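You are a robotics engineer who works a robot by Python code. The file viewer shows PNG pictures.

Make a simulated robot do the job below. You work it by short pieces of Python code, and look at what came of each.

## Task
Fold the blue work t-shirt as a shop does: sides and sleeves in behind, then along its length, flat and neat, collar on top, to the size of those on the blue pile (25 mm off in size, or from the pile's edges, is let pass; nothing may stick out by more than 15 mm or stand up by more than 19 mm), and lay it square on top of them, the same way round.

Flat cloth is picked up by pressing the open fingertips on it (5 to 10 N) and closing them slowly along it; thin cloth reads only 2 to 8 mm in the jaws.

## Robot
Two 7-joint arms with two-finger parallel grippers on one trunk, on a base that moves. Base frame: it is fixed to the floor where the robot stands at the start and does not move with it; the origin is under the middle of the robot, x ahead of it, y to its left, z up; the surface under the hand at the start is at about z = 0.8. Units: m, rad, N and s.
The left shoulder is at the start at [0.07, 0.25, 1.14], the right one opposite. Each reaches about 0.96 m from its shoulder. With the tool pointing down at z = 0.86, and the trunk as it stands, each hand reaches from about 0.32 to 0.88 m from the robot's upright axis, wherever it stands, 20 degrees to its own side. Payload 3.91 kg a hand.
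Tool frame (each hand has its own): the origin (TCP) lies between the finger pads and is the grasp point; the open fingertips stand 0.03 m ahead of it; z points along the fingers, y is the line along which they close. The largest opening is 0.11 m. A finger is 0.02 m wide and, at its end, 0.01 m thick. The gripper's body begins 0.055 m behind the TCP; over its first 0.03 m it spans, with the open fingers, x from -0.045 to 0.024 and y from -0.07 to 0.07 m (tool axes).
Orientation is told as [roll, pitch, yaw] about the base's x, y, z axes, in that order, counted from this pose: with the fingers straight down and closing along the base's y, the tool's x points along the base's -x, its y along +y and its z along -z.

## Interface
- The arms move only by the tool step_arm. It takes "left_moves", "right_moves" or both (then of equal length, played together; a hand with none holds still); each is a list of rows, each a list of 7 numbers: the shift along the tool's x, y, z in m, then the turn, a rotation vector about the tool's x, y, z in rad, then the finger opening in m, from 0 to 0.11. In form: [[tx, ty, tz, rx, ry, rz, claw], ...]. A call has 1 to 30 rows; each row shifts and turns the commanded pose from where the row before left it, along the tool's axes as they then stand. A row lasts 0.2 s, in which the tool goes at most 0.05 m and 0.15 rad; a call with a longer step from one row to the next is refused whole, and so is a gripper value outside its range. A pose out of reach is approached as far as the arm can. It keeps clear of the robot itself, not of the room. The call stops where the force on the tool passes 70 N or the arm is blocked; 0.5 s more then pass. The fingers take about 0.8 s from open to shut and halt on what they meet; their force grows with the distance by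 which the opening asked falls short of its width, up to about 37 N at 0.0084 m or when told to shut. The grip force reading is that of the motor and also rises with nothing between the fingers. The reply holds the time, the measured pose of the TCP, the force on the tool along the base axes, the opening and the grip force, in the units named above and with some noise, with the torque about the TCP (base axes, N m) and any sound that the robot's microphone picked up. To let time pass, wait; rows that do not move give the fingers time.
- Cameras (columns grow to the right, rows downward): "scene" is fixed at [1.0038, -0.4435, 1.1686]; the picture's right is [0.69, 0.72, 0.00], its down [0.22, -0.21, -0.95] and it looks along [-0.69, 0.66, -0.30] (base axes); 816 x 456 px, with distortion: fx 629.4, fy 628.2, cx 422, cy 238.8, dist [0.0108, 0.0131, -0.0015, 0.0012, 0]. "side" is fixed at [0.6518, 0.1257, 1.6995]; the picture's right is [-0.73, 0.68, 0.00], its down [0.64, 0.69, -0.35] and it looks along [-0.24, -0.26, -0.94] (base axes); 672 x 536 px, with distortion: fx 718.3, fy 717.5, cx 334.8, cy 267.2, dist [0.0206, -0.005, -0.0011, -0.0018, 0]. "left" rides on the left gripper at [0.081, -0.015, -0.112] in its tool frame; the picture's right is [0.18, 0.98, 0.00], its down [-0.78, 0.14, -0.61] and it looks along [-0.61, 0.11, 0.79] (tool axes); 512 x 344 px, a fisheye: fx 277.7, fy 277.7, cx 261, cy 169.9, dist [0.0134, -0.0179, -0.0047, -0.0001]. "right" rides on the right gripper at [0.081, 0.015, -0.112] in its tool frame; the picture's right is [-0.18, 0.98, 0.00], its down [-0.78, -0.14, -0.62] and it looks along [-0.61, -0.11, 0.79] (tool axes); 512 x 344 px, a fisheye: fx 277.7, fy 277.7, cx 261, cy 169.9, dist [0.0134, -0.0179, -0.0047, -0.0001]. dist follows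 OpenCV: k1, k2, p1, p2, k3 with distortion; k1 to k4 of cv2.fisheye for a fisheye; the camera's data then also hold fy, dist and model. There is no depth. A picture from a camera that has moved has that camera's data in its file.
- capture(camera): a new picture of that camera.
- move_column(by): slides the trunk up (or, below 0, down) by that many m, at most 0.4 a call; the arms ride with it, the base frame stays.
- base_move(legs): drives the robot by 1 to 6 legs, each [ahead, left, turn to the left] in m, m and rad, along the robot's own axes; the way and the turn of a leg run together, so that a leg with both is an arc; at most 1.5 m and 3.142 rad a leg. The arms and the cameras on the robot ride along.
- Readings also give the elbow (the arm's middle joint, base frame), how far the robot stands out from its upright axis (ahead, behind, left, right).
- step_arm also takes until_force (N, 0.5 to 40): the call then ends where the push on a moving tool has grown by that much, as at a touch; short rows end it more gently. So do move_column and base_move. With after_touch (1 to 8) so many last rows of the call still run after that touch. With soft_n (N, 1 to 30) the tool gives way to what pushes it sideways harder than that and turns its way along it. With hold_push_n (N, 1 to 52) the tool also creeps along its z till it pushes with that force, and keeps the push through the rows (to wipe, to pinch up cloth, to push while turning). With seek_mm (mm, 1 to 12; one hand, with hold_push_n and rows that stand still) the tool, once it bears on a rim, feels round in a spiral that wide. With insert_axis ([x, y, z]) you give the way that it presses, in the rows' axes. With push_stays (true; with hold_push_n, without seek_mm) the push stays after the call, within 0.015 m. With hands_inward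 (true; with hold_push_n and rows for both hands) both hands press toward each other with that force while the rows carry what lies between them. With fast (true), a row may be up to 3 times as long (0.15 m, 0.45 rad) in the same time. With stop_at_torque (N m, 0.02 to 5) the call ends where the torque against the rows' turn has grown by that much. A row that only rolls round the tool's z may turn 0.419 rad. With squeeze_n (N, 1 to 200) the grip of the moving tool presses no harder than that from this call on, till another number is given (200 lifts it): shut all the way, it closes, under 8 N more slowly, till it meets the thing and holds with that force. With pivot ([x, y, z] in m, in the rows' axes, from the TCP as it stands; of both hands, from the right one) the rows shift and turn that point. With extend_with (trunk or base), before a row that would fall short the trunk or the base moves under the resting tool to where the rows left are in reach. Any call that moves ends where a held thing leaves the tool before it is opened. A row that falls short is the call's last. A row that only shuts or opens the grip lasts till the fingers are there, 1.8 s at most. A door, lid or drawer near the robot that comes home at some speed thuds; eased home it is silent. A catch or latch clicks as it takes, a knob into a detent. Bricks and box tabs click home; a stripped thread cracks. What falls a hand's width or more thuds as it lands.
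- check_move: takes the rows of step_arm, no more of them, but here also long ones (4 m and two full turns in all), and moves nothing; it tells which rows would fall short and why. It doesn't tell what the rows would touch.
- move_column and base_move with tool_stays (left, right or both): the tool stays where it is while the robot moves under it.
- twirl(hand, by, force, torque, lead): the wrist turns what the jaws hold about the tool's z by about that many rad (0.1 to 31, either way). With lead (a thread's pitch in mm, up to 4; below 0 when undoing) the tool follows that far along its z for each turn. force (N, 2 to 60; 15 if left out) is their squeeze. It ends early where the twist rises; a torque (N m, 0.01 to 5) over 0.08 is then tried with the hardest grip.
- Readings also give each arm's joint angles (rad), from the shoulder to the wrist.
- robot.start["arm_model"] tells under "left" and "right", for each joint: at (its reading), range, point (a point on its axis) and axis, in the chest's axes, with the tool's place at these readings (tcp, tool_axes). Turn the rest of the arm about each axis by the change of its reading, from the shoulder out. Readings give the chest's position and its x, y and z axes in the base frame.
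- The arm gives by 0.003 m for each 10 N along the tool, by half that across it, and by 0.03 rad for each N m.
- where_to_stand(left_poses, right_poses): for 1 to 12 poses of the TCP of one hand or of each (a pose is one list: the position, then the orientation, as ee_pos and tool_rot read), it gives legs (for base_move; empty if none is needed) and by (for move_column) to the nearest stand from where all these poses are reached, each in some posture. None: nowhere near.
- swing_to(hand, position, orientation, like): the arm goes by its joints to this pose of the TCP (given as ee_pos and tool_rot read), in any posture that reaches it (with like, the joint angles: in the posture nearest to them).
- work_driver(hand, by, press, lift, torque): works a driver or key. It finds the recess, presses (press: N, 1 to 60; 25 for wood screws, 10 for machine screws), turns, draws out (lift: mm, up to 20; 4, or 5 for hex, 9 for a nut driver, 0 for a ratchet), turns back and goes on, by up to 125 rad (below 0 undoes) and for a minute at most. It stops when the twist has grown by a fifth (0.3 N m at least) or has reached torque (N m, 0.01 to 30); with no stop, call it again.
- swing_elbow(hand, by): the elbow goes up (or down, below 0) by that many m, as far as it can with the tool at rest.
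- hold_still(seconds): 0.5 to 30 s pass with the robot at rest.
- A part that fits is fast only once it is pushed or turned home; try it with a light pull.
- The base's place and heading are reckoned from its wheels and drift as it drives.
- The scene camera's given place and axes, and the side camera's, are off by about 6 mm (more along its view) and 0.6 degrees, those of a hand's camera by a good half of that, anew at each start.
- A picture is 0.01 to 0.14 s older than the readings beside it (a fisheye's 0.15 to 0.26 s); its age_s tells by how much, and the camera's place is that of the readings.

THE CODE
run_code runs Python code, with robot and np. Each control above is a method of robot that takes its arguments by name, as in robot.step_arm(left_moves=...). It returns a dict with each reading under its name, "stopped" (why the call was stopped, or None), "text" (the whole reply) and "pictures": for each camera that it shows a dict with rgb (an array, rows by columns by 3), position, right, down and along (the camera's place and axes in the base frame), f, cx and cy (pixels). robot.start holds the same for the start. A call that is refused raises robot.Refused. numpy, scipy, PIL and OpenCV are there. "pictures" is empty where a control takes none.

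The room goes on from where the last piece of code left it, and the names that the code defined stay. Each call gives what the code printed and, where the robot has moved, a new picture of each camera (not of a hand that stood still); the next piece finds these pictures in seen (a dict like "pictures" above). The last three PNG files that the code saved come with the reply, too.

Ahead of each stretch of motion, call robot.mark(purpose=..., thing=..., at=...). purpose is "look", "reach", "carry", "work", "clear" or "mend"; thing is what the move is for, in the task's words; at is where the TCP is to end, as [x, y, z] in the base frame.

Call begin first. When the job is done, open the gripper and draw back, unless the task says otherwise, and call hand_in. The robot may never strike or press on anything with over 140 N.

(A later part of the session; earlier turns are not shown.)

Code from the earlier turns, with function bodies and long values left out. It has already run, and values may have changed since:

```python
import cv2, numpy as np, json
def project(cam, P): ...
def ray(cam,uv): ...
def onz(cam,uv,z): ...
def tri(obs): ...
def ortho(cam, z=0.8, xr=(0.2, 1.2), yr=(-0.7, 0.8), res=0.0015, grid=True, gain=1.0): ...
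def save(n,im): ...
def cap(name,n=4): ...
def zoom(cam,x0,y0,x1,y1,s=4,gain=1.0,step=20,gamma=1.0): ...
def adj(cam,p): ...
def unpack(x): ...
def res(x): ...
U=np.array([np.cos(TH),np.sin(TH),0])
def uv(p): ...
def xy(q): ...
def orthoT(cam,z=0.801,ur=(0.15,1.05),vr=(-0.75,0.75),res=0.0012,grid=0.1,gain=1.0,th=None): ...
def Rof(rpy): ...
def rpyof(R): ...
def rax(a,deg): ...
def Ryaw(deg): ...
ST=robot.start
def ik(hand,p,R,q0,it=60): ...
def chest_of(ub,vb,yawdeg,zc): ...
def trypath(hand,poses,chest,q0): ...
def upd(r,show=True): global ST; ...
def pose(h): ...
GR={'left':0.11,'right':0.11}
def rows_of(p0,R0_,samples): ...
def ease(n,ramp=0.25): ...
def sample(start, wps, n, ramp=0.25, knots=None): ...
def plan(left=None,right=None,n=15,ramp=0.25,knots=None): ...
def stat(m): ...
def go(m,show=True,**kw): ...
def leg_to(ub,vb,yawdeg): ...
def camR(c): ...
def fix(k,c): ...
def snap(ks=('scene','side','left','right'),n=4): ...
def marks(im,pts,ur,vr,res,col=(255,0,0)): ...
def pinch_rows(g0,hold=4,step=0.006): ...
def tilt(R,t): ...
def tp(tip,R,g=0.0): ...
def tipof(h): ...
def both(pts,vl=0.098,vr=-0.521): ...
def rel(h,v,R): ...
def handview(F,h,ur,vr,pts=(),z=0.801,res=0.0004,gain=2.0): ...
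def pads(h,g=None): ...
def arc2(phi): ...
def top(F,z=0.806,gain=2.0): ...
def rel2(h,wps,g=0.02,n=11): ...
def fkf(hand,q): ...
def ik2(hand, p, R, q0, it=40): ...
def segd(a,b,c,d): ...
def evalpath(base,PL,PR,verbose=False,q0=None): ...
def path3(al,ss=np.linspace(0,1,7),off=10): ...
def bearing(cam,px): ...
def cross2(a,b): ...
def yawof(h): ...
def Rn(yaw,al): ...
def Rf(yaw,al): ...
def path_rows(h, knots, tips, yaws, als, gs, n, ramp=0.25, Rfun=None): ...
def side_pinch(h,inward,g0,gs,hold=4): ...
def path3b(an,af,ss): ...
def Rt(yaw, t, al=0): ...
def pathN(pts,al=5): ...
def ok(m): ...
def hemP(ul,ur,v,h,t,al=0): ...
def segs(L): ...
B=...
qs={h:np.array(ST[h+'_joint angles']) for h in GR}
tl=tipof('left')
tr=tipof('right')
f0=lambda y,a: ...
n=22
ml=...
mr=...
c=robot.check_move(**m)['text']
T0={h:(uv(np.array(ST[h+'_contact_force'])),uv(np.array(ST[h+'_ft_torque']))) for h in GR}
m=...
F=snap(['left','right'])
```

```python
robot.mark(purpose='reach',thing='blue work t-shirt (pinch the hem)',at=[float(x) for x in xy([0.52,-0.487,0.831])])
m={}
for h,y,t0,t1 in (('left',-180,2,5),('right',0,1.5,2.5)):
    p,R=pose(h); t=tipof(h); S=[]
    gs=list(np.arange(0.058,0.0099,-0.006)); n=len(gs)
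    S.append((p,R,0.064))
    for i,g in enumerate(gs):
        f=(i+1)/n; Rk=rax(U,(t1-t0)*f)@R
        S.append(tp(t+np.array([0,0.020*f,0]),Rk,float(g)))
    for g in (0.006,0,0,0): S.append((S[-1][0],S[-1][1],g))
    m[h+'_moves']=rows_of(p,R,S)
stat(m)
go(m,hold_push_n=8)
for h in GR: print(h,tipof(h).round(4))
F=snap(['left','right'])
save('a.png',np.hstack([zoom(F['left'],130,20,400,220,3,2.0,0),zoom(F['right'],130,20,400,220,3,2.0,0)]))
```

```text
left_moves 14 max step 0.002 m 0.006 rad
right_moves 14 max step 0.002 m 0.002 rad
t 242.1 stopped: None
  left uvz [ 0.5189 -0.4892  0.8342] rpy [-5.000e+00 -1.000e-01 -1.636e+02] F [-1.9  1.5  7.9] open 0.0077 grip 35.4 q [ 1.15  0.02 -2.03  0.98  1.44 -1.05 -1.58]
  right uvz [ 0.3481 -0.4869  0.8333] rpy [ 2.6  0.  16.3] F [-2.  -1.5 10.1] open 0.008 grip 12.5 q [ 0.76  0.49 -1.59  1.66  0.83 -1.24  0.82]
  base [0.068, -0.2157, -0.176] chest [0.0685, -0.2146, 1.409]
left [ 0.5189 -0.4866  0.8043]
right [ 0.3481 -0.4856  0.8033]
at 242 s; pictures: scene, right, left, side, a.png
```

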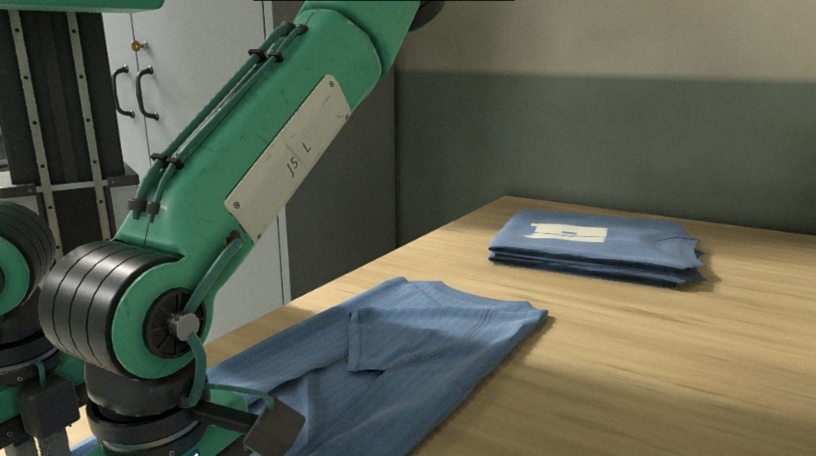

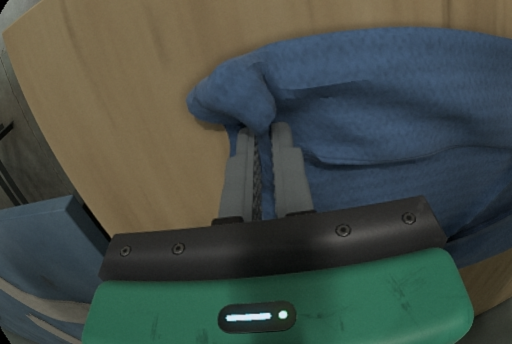

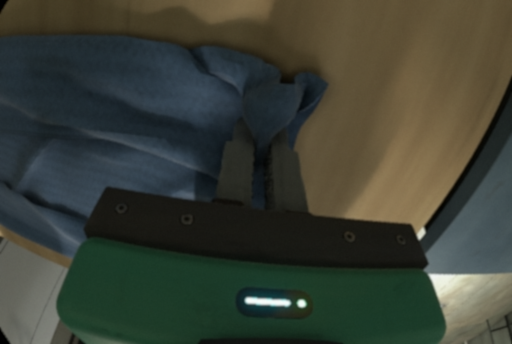

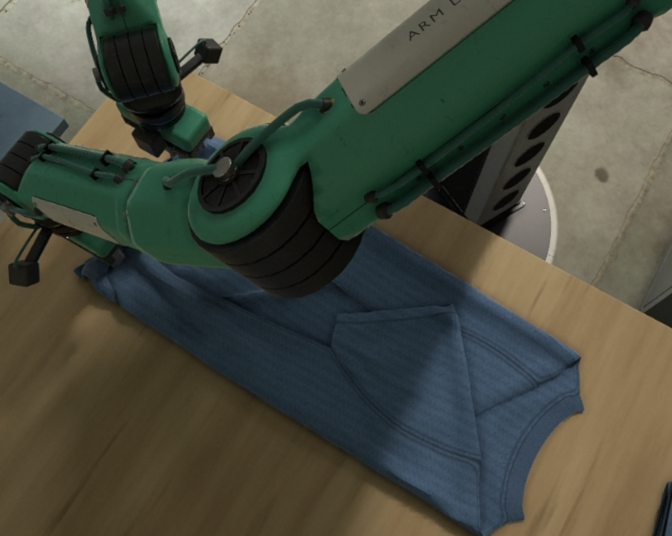

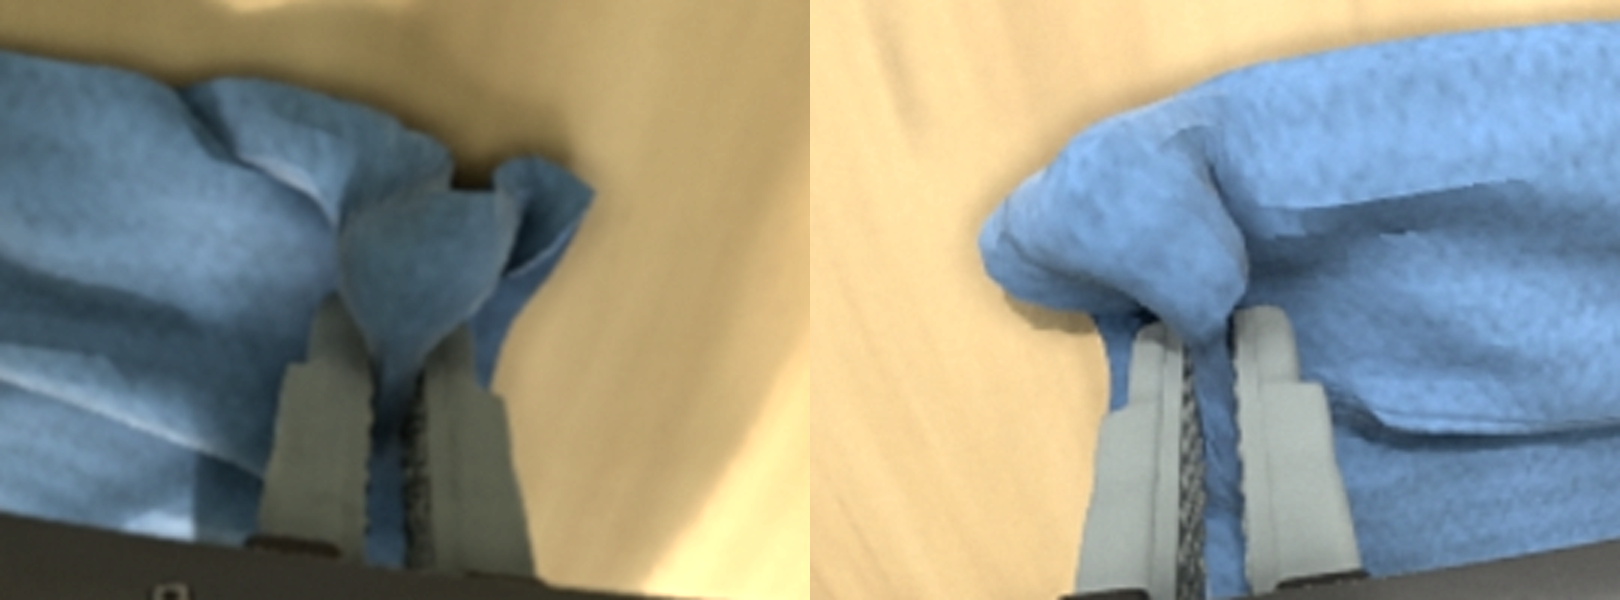

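```python
robot.mark(purpose='work',thing='blue work t-shirt (fold the hem half over)',at=[float(x) for x in xy([0.523,-0.40,0.93])])
def fold_rows(L,n,ramp=0.25,knots=None):
    PLs=[tp((a,v,z),Rt(-180,t)) for a,b,v,z,t in L]; PRs=[tp((b,v,z),Rt(0,t)) for a,b,v,z,t in L]
    if knots is None:
        P=np.array([tipof('left')]+[(a,v,z) for a,b,v,z,t in L]); knots=np.r_[0,np.cumsum(np.linalg.norm(np.diff(P,axis=0),axis=1))]
    return plan(left=PLs,right=PRs,n=n,ramp=ramp,knots=knots)
m=fold_rows([(0.520,0.348,-0.472,0.83,6),(0.523,0.349,-0.405,0.905,6)],9)
if ok(m):
    go(m)
    F=snap()
    save('a.png',np.hstack([zoom(F['left'],0,0,400,230,2,2.2,0),zoom(F['right'],130,0,512,230,2,2.0,0)]))
```

```text
left_moves 9 max step 0.020 m 0.010 rad
right_moves 9 max step 0.020 m 0.033 rad
every row is in reach
t 245.0 stopped: None
  left uvz [ 0.5234 -0.407   0.9298] rpy [  -5.7    0.2 -163.6] F [-0.8  0.2 -0.2] open 0.0075 grip 35.5 q [ 1.35  0.3  -2.04  1.48  1.39 -1.13 -1.39]
  right uvz [ 0.3495 -0.4073  0.9317] rpy [ 6.1  0.2 16.6] F [ 0.1 -0.   0.2] open 0.0077 grip 11.5 q [ 0.83  0.41 -1.54  1.87  0.9  -1.43  1.  ]
  base [0.068, -0.2157, -0.176] chest [0.0706, -0.214, 1.4092]
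at 245 s; pictures: scene, right, left, side, a.png
```

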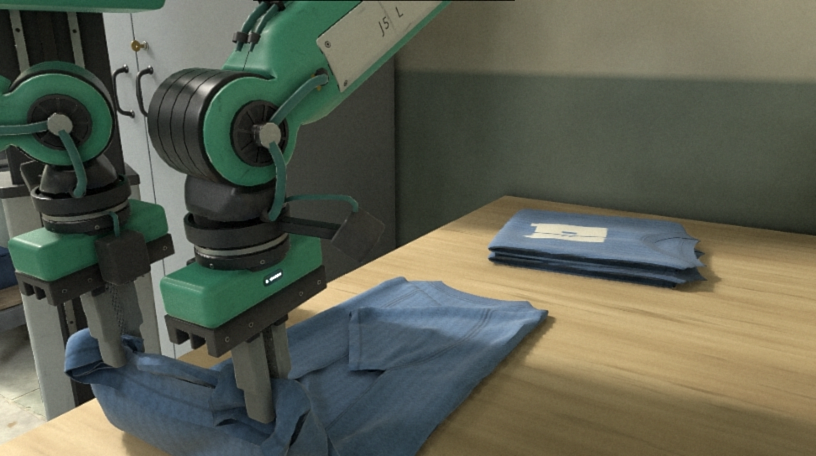

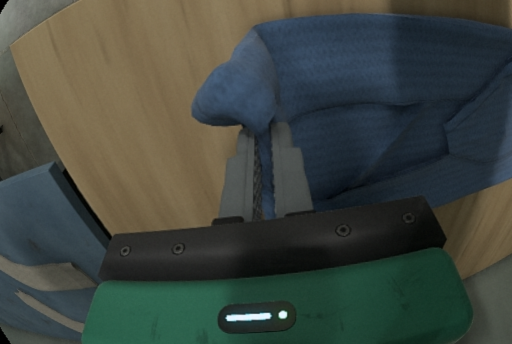

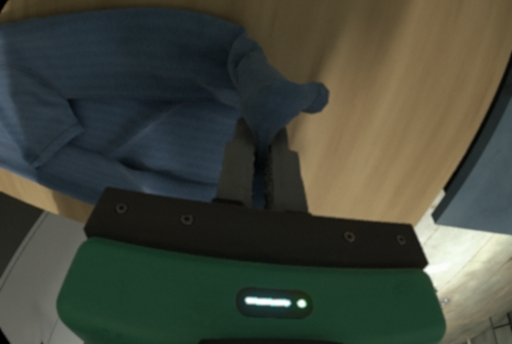

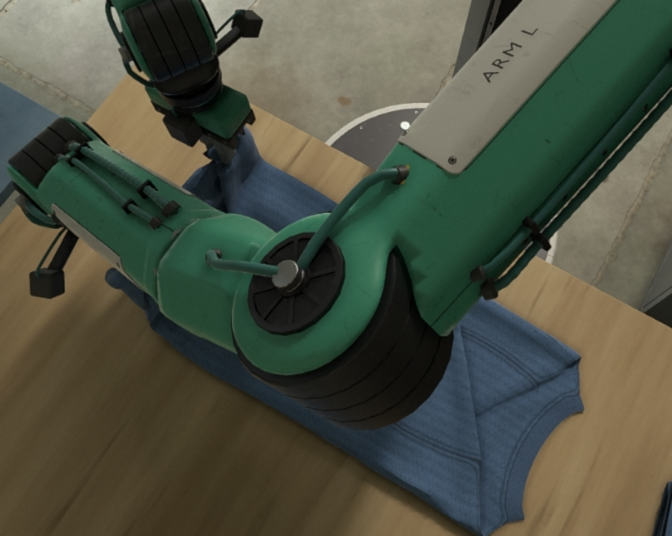

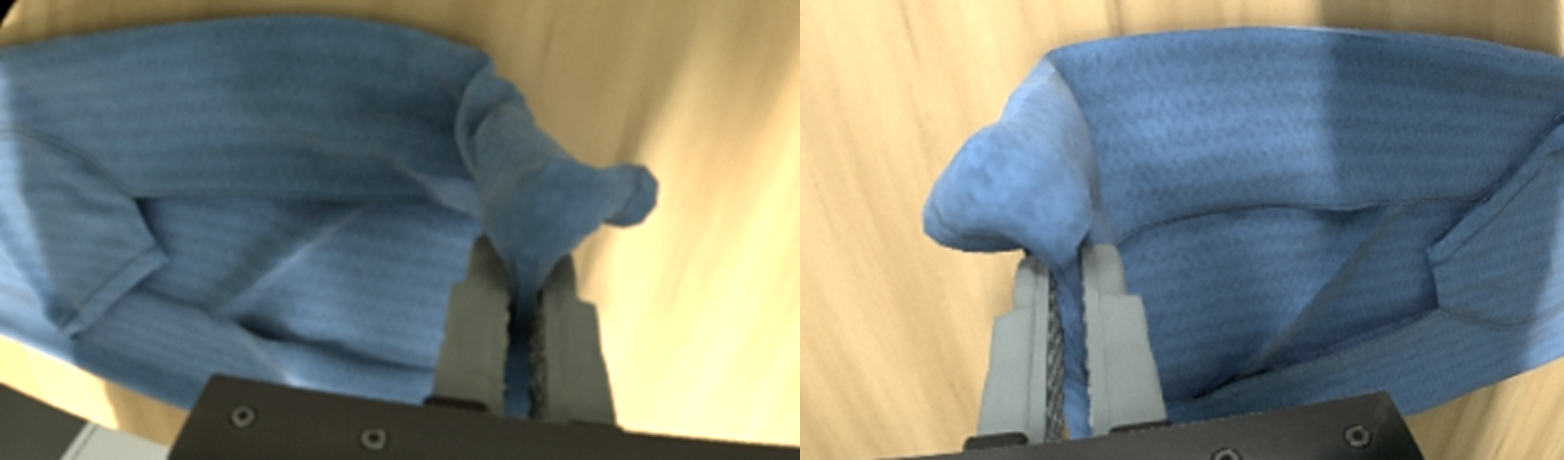

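```python
robot.mark(purpose='work',thing='blue work t-shirt (fold the hem half over)',at=[float(x) for x in xy([0.53,-0.22,1.075])])
m=fold_rows([(0.526,0.351,-0.315,0.985,4),(0.53,0.354,-0.22,1.048,0)],11)
if ok(m):
    go(m)
    F=snap()
    save('a.png',np.hstack([zoom(F['left'],0,0,400,230,2,2.2,0),zoom(F['right'],130,0,512,230,2,2.0,0)]))
    q1={h:np.array(ST[h+'_joint angles']) for h in GR}
    P0=[pose('left')+(0,)],[pose('right')+(0,)]
    for f in (0,0.25,0.5,0.75,1):
        st=(0.003+f*0.097,-0.222+f*0.292,-27+12*f,1.41); print(np.round(st,3),evalpath(st,*P0,False,q1))
    print(leg_to(0.10,0.07,-15))
```

```text
left_moves 11 max step 0.029 m 0.019 rad
right_moves 11 max step 0.029 m 0.018 rad
every row is in reach
t 248.4 stopped: None
  left uvz [ 0.5301 -0.2196  1.0783] rpy [  -0.3   -0.3 -163.4] F [-1.3 -0.1 -0.5] open 0.0075 grip 35.5 q [ 1.64  0.89 -2.06  2.09  1.38 -1.18 -1.45]
  right uvz [ 0.3538 -0.2197  1.0772] rpy [ 0.   0.1 16.5] F [ 0.8 -0.1 -0.3] open 0.0077 grip 11.0 q [ 1.05 -0.09 -1.58  1.86  1.08 -1.75  1.44]
  base [0.068, -0.2157, -0.176] chest [0.0705, -0.2114, 1.4087]
[ 3.00e-03 -2.22e-01 -2.70e+01  1.41e+00] (np.float64(0.00011651191735954569), np.float64(0.17629921411947996), np.float64(0.15168709342788744), {'left': array([-1.47, -1.47, -1.47]), 'right': array([1.42, 1.42, 1.42])})
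[  0.027  -0.149 -24.      1.41 ] (np.float64(0.00035834486788173075), np.float64(0.17624167160468174), np.float64(0.1672659056941712), {'left': array([-1.36, -1.36, -1.36]), 'right': array([1.44, 1.44, 1.44])})
[  0.052  -0.076 -21.      1.41 ] (np.float64(0.0002335313736090826), np.float64(0.17627542311806124), np.float64(0.17388255292042604), {'left': array([-1.31, -1.31, -1.31]), 'right': array([1.41, 1.41, 1.41])})
[ 7.60e-02 -3.00e-03 -1.80e+01  1.41e+00] (np.float64(8.425548216447507e-05), np.float64(0.1763083312794487), np.float64(0.17155748140655258), {'left': array([-1.3, -1.3, -1.3]), 'right': array([1.34, 1.34, 1.34])})
[  0.1    0.07 -15.     1.41] (np.float64(0.003789498215191148), np.float64(0.17288129821457573), np.float64(0.1671689492291659), {'left': array([-1.34, -1.34, -1.34]), 'right': array([1.19, 1.19, 1.19])})
[-0.01533927188686873, 0.31147513947134053, 0.20217993877991494]
at 248 s; pictures: scene, right, left, side, a.png
```

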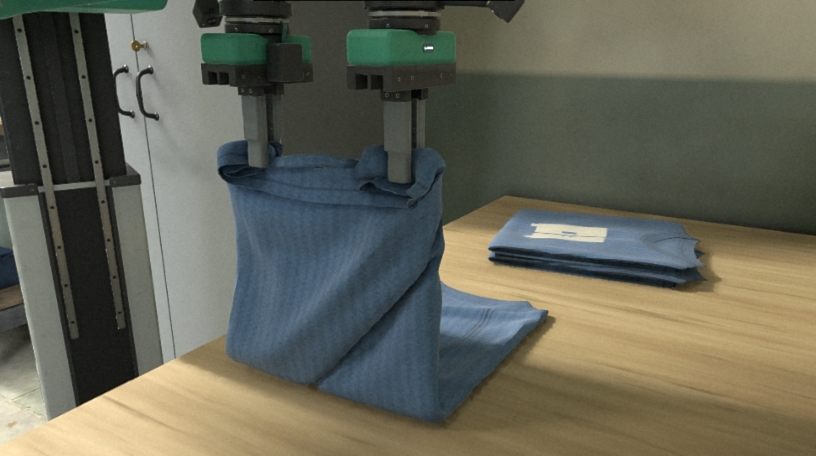

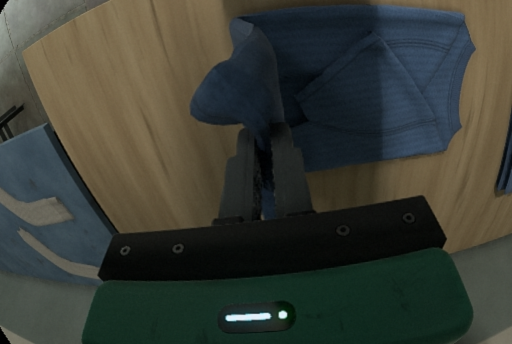

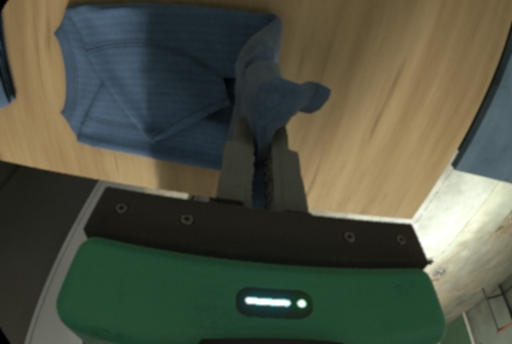

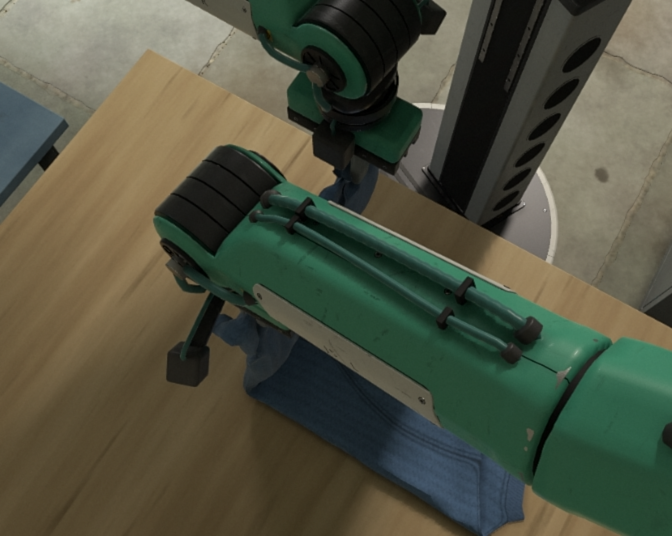

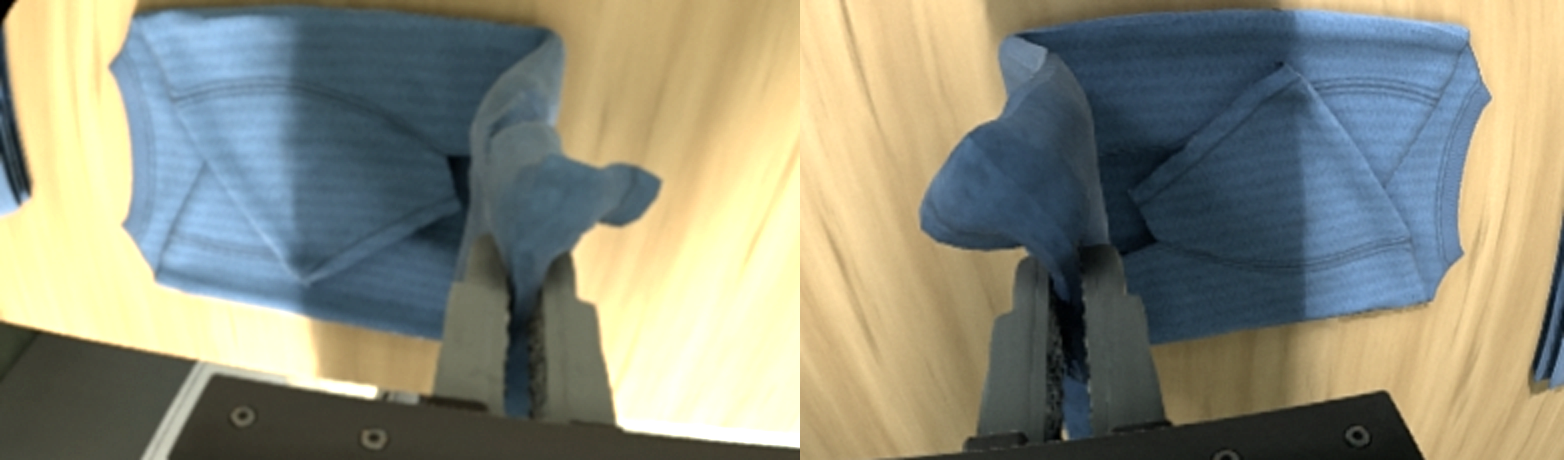

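```python
B=[(0.53,0.354,-0.22,0.248,0),(0.532,0.357,-0.12,0.18,-12),(0.535,0.36,-0.03,0.095,-22),(0.538,0.363,0.03,0.025,-30),(0.538,0.363,0.12,0.02,-30)]
print(evalpath((0.065,0.04,-15,1.41),*segs(B),False,q1))
robot.mark(purpose='work',thing='blue work t-shirt (step along while holding the hem up)',at=[float(x) for x in ST['left_ee_pos']])
r=upd(robot.base_move(legs=[leg_to(0.065,0.04,-15)],tool_stays='both'))
F=snap()
save('a.png',np.hstack([handview(F,'left',(0.25,0.62),(-0.28,0.2),res=0.0006,z=0.805),handview(F,'right',(0.25,0.62),(-0.28,0.2),res=0.0006,z=0.805)]))
```

```text
(np.float64(0.00012587466961205493), np.float64(0.17499449976502737), np.float64(0.13618254322384316), {'left': array([-1.4 , -1.56, -1.32]), 'right': array([1.24, 1.24, 1.57])})
t 254.7 stopped: None
  left uvz [ 0.5301 -0.2203  1.0784] rpy [-1.000e-01 -2.000e-01 -1.628e+02] F [-0.8  0.2 -0.3] open 0.0075 grip 35.0 q [ 1.52 -0.03 -1.87  1.45  1.56 -1.26 -1.37]
  right uvz [ 0.3542 -0.2211  1.0773] rpy [ 0.   0.  16.7] F [ 0.3 -0.1 -0.2] open 0.0077 grip 11.5 q [ 1.03  0.88 -1.49  2.4   1.08 -1.59  1.24]
  base [0.0483, 0.0559, 0.03] chest [0.0538, 0.0565, 1.408]
at 255 s; pictures: scene, side, a.png
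```

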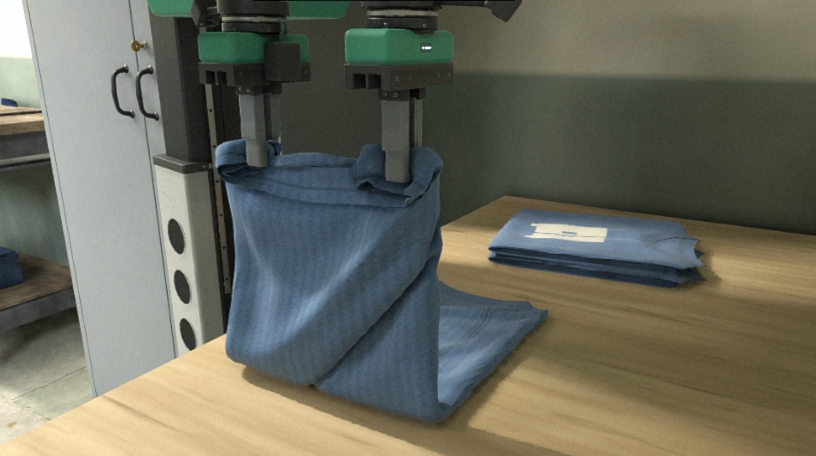

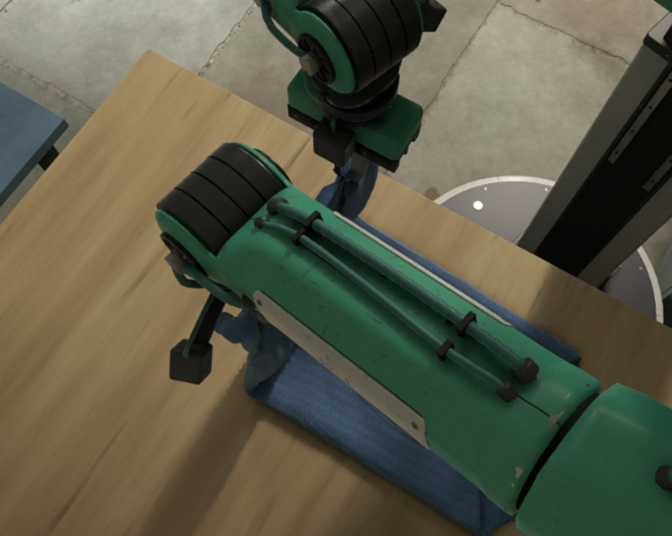

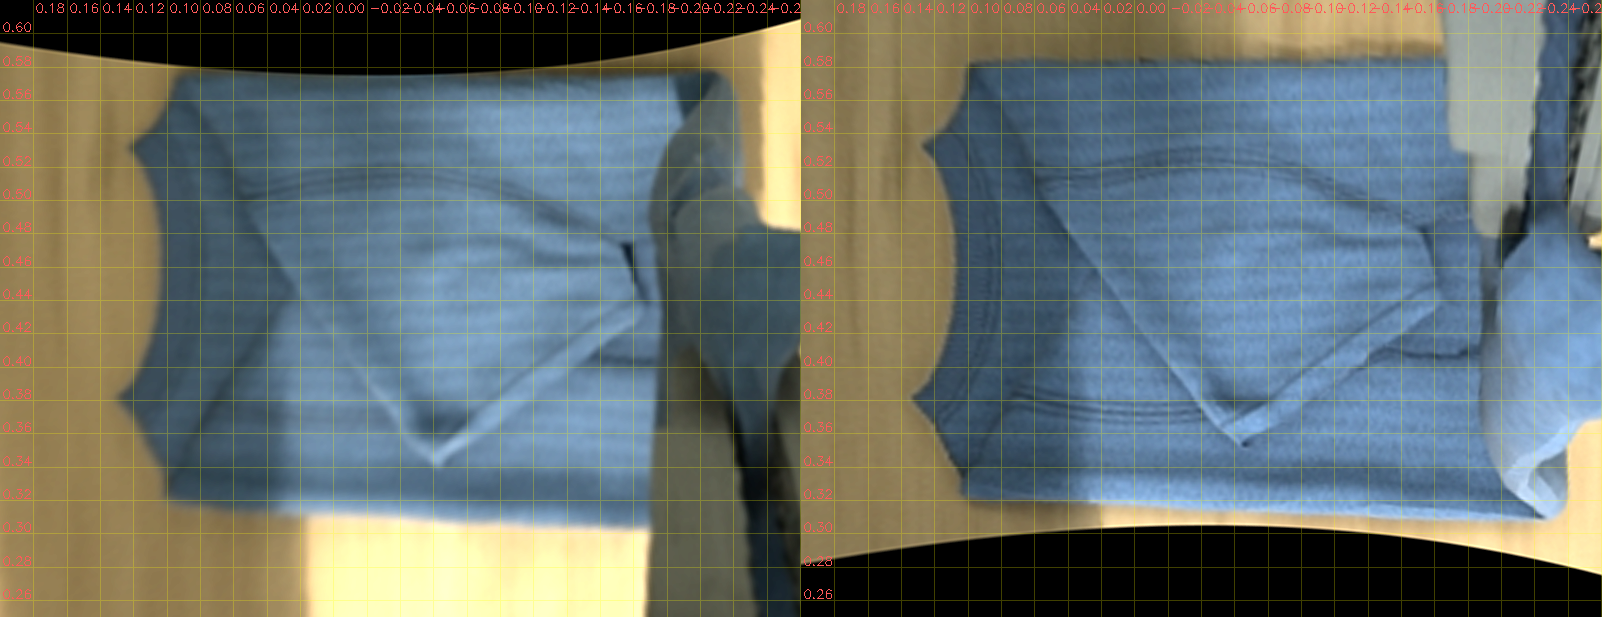

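```python
robot.mark(purpose='work',thing='blue work t-shirt (lay the hem half on the collar half)',at=[float(x) for x in xy([0.538,0.025,0.875])])
m=fold_rows([(0.532,0.357,-0.125,0.977,-12),(0.535,0.361,-0.04,0.905,-24),(0.537,0.363,0.008,0.852,-32)],15)
if ok(m):
    go(m)
    F=snap()
    save('a.png',top(F,z=0.812)); save('c.png',zoom(F['scene'],180,200,580,456,3,1.5,20))
```

```text
left_moves 15 max step 0.028 m 0.051 rad
right_moves 15 max step 0.028 m 0.051 rad
every row is in reach
t 258.3 stopped: None
  left uvz [0.5372 0.0258 0.8767] rpy [ 3.200e+01 -1.000e-01 -1.635e+02] F [-0.4 -0.1 -0.3] open 0.0075 grip 35.1 q [ 1.15  0.67 -2.07  1.77  0.89 -0.39 -1.43]
  right uvz [0.3635 0.0256 0.8778] rpy [-32.1  -0.2  16.3] F [ 0.8 -0.2  0.2] open 0.0075 grip 10.6 q [ 0.93 -0.15 -2.05  1.53  0.98 -1.81  1.7 ]
  base [0.0484, 0.0558, 0.03] chest [0.0529, 0.0609, 1.4082]
at 259 s; pictures: scene, right, left, side, a.png, c.png
```

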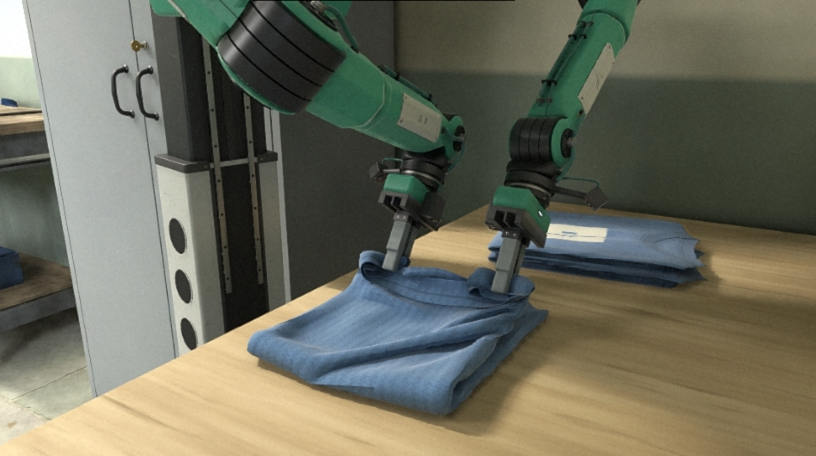

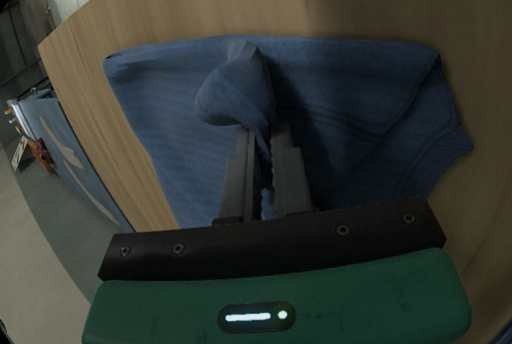

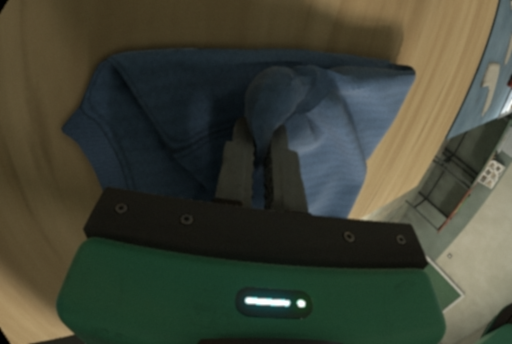

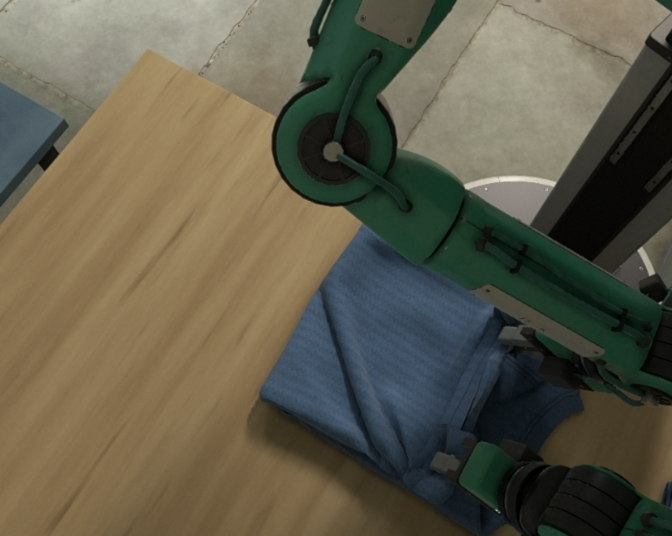

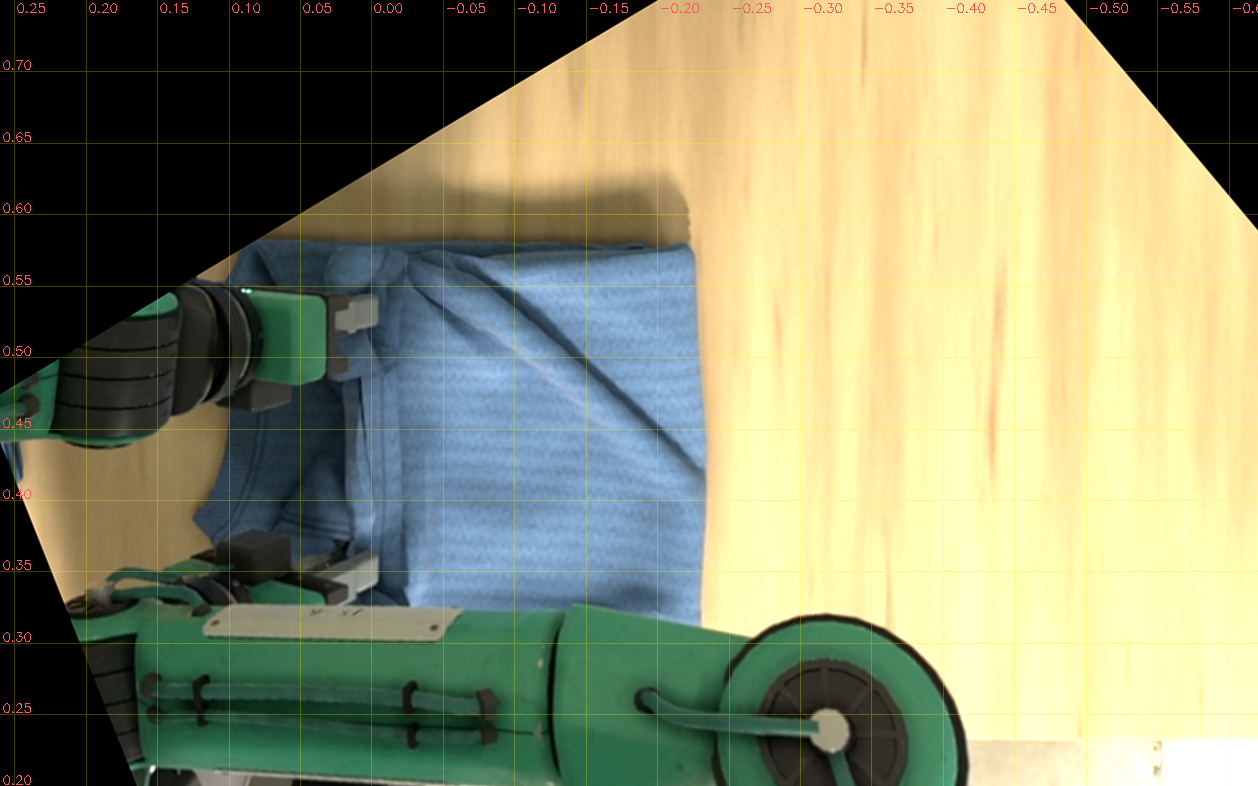

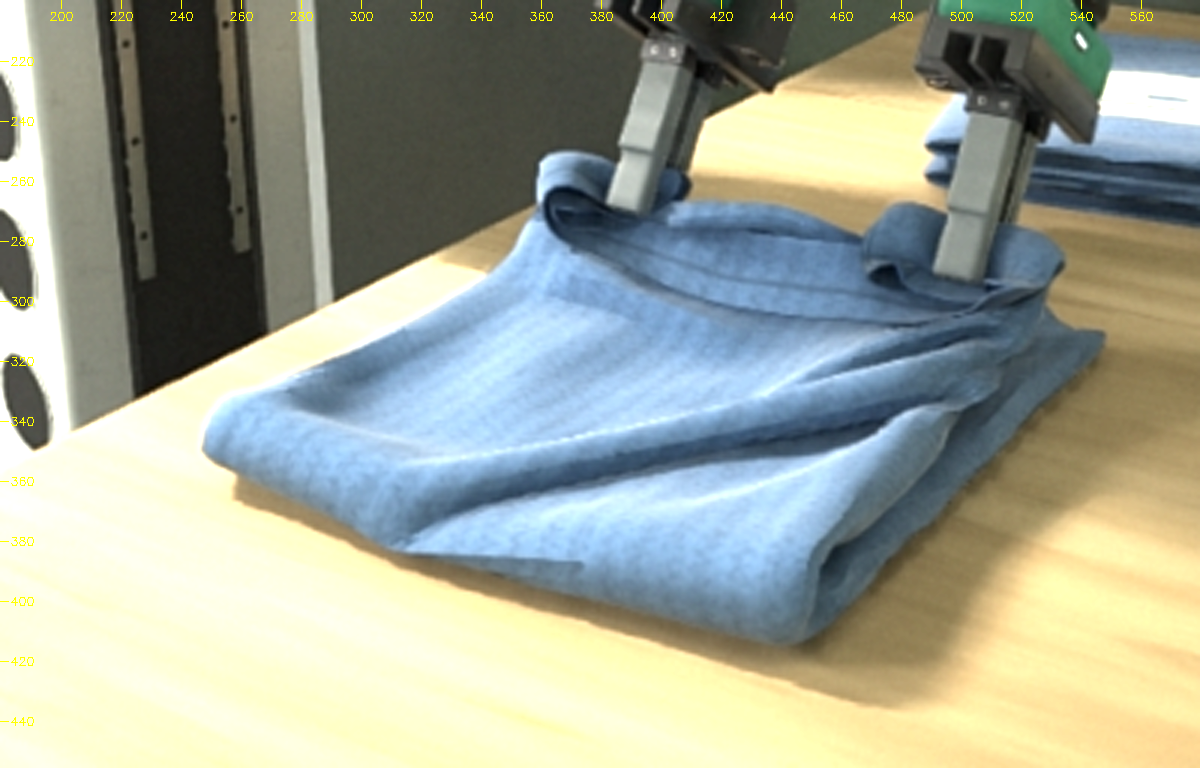

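```python
robot.mark(purpose='work',thing='blue work t-shirt (lay the hem down and slide off it)',at=[float(x) for x in xy([0.54,0.125,0.858])])
m={}
for h,y,u0,v0 in (('left',-180,0.537,0.028),('right',0,0.364,0.026)):
    p,R=pose(h); A_=tp((u0,v0,0.832),Rt(y,-37),0)
    S=sample((p,R,0),[A_],4)
    S+=[(A_[0],A_[1],0.016)]*2
    S+=sample((A_[0],A_[1],0.016),[tp((u0+0.002,0.108,0.833),Rt(y,-35),0.016)],10,0.2)
    m[h+'_moves']=rows_of(p,R,S)
if ok(m):
    go(m)
    F=snap()
    save('a.png',top(F,z=0.815)); save('c.png',zoom(F['scene'],220,200,620,456,3,1.5,20))
```

```text
left_moves 16 max step 0.010 m 0.029 rad
right_moves 16 max step 0.010 m 0.029 rad
right hand would fall short: row 11, 12, 13, 14, 15 (row 11: the arm would meet the robot's body; short by 0.009 m and 0.0 rad; no clear posture reaches the last pose from here; it does with the base 0.071 m ahead and 0.071 to the left; it does with the tool turned by [0.244, 0.07, 0.0] rad about the base axes; with extend_with the robot looks for a place from which the rows are in reach)
at 259 s; pictures: scene, side
```

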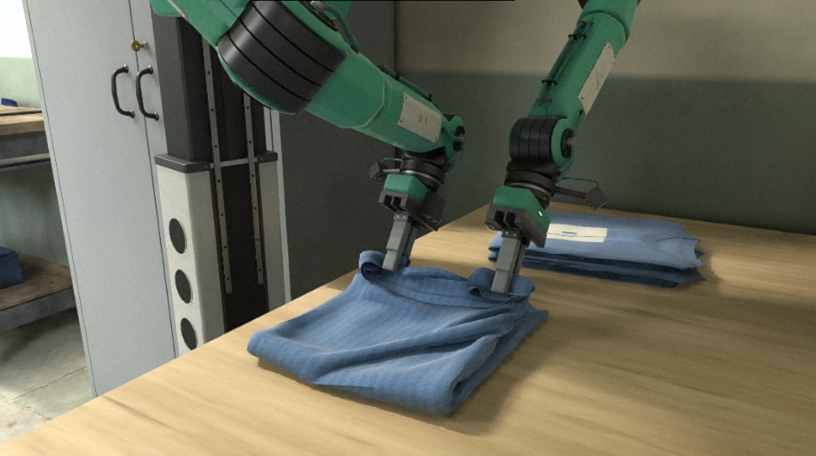

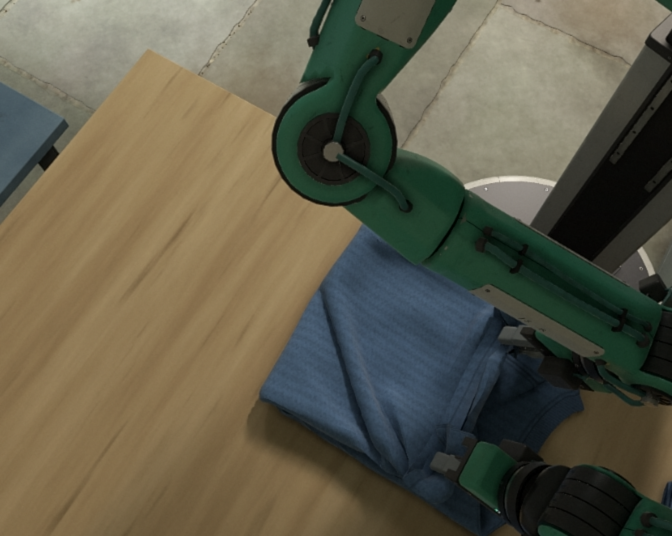

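```python
m={}
for h,y,u0,v0 in (('left',-180,0.537,0.028),('right',0,0.364,0.026)):
    p,R=pose(h); A_=tp((u0,v0,0.832),Rt(y,-35),0)
    S=sample((p,R,0),[A_],4)
    S+=[(A_[0],A_[1],0.016)]*2
    S+=sample((A_[0],A_[1],0.016),[tp((u0+0.002,0.108,0.829),Rt(y,-20),0.016)],10,0.2)
    m[h+'_moves']=rows_of(p,R,S)
if ok(m):
    go(m)
    F=snap()
    save('a.png',top(F,z=0.815)); save('c.png',zoom(F['scene'],220,200,620,456,3,1.5,20))
```

```text
left_moves 16 max step 0.009 m 0.033 rad
right_moves 16 max step 0.009 m 0.033 rad
every row is in reach
t 263.1 stopped: None
  left uvz [0.5396 0.1183 0.8573] rpy [  20.4    0.2 -163.4] F [-0.2 -0.2  0.1] open 0.0158 grip 0.6 q [ 1.22  0.76 -2.21  1.8   0.93 -0.48 -1.48]
  right uvz [0.3656 0.1189 0.8568] rpy [-20.2   0.   16.7] F [ 0.2 -0.3 -0.2] open 0.0158 grip 0.2 q [ 0.85 -0.27 -2.    1.37  0.92 -1.64  1.63]
  base [0.0484, 0.0558, 0.03] chest [0.0526, 0.0612, 1.4087]
at 263 s; pictures: scene, right, left, side, a.png, c.png
```

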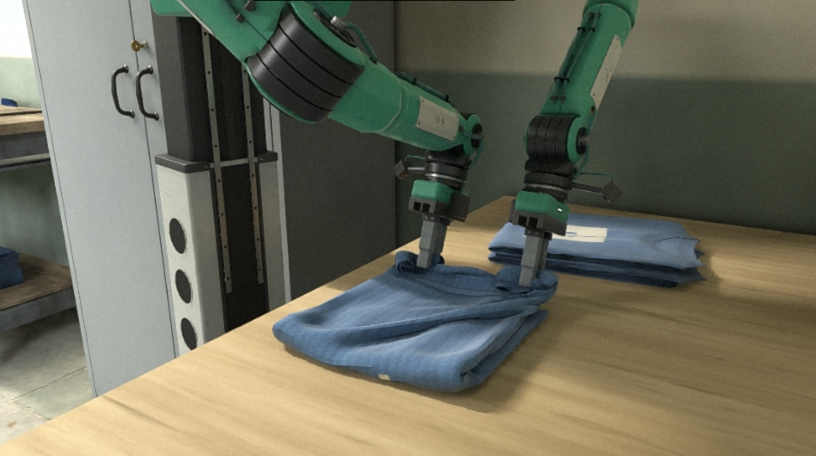

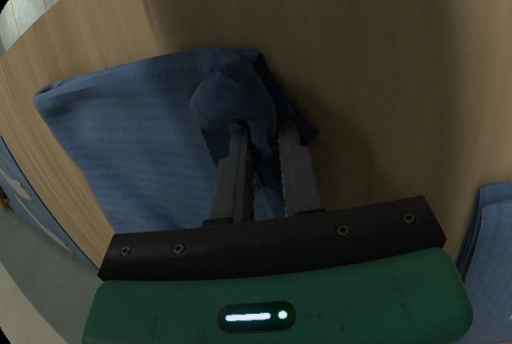

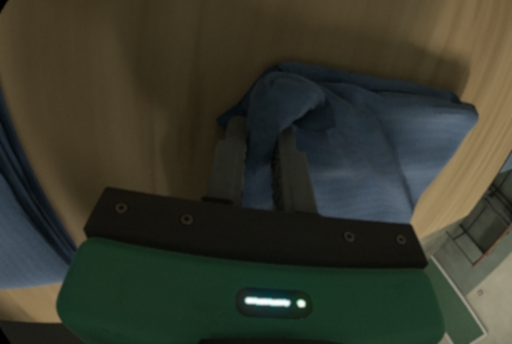

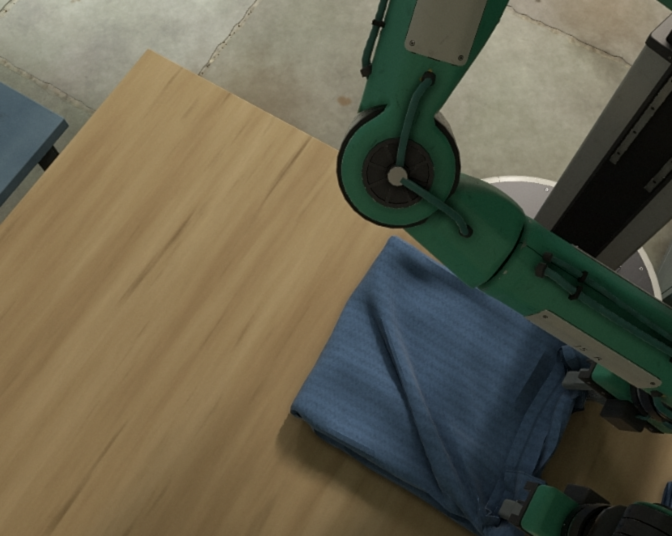

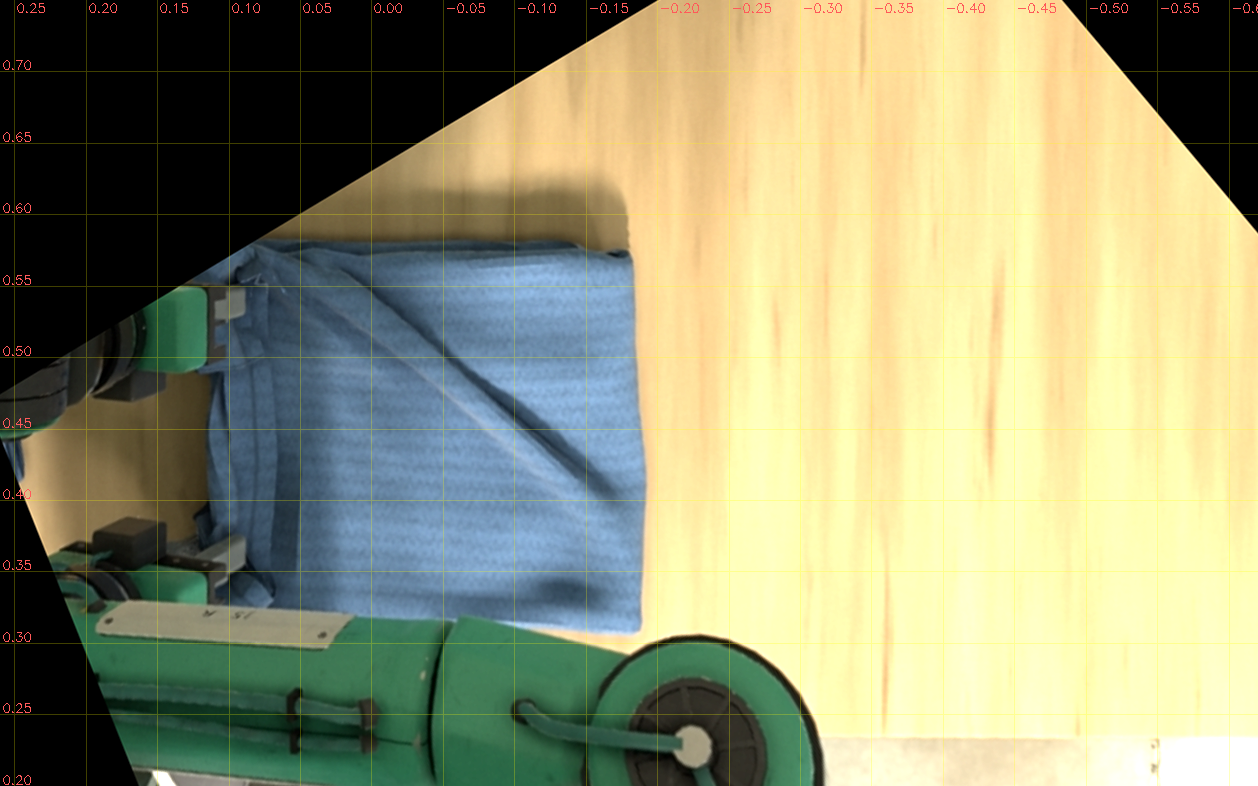

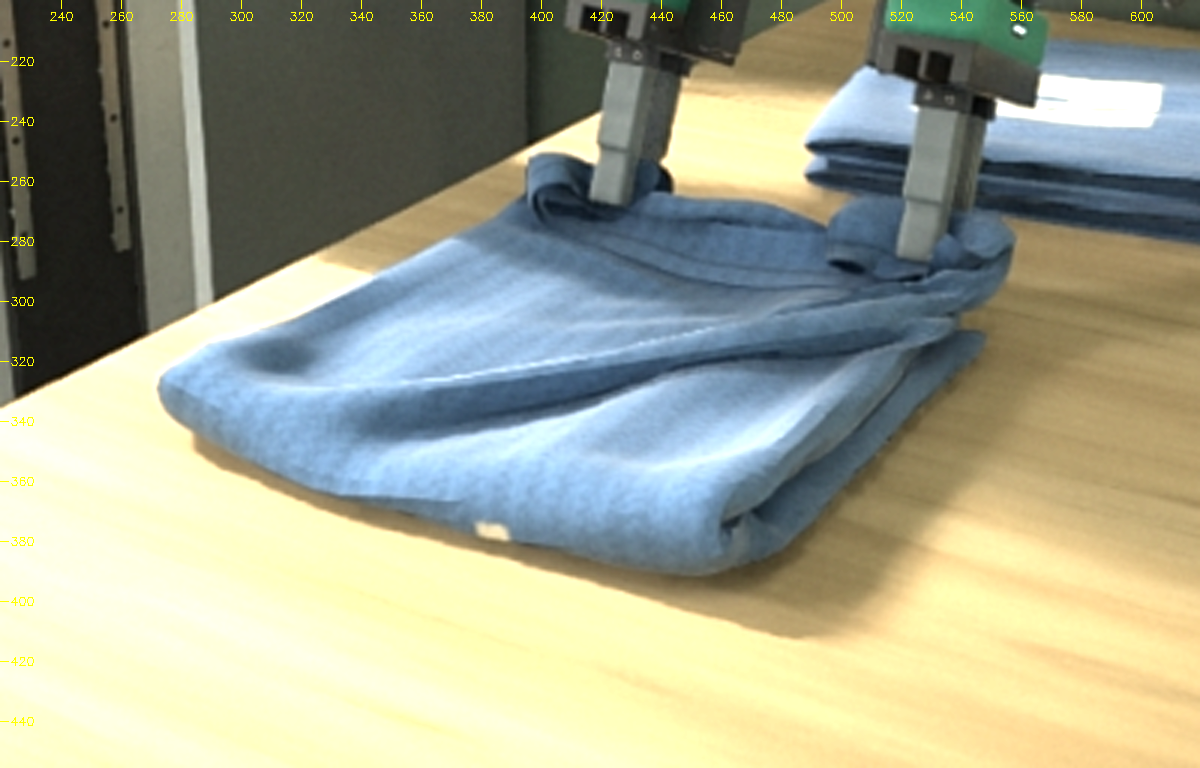

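```python
robot.mark(purpose='mend',thing='blue work t-shirt (lift the hem half to move the fold back)',at=[float(x) for x in xy([0.53,-0.228,1.078])])
m={}
for h,y,du in (('left',-180,0.0),('right',0,-0.174)):
    p,R=pose(h)
    W=[tp((0.537+du,0.07,0.90),Rt(y,-22)),tp((0.534+du,-0.05,1.015),Rt(y,-14)),tp((0.531+du,-0.185,1.088),Rt(y,-2)),tp((0.529+du,-0.228,1.05),Rt(y,2))]
    S=[(p,R,0)]*2+sample((p,R,0),W,20,0.2,knots=[0,0.08,0.245,0.40,0.48])
    m[h+'_moves']=rows_of(p,R,S)
if ok(m):
    go(m)
    F=snap()
    save('a.png',np.hstack([handview(F,'left',(0.25,0.62),(-0.28,0.2),res=0.0006,z=0.805),handview(F,'right',(0.25,0.62),(-0.28,0.2),res=0.0006,z=0.805)]))
```

```text
left_moves 22 max step 0.035 m 0.045 rad
right_moves 22 max step 0.035 m 0.045 rad
every row is in reach
t 273.8 stopped: None
  left uvz [ 0.5289 -0.2298  1.0784] rpy [-2.100e+00 -1.000e-01 -1.634e+02] F [-0.4  0.  -0.3] open 0.008 grip 19.0 q [ 1.55 -0.09 -1.92  1.4   1.61 -1.26 -1.4 ]
  right uvz [ 0.3564 -0.2296  1.0787] rpy [ 2.1  0.  16.3] F [ 0.  -0.3 -0.2] open 0.0075 grip 7.7 q [ 1.29  0.92 -1.77  2.4   1.14 -1.38  1.27]
  base [0.0484, 0.0558, 0.03] chest [0.0541, 0.0569, 1.41]
at 275 s; pictures: scene, right, left, side, a.png
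```

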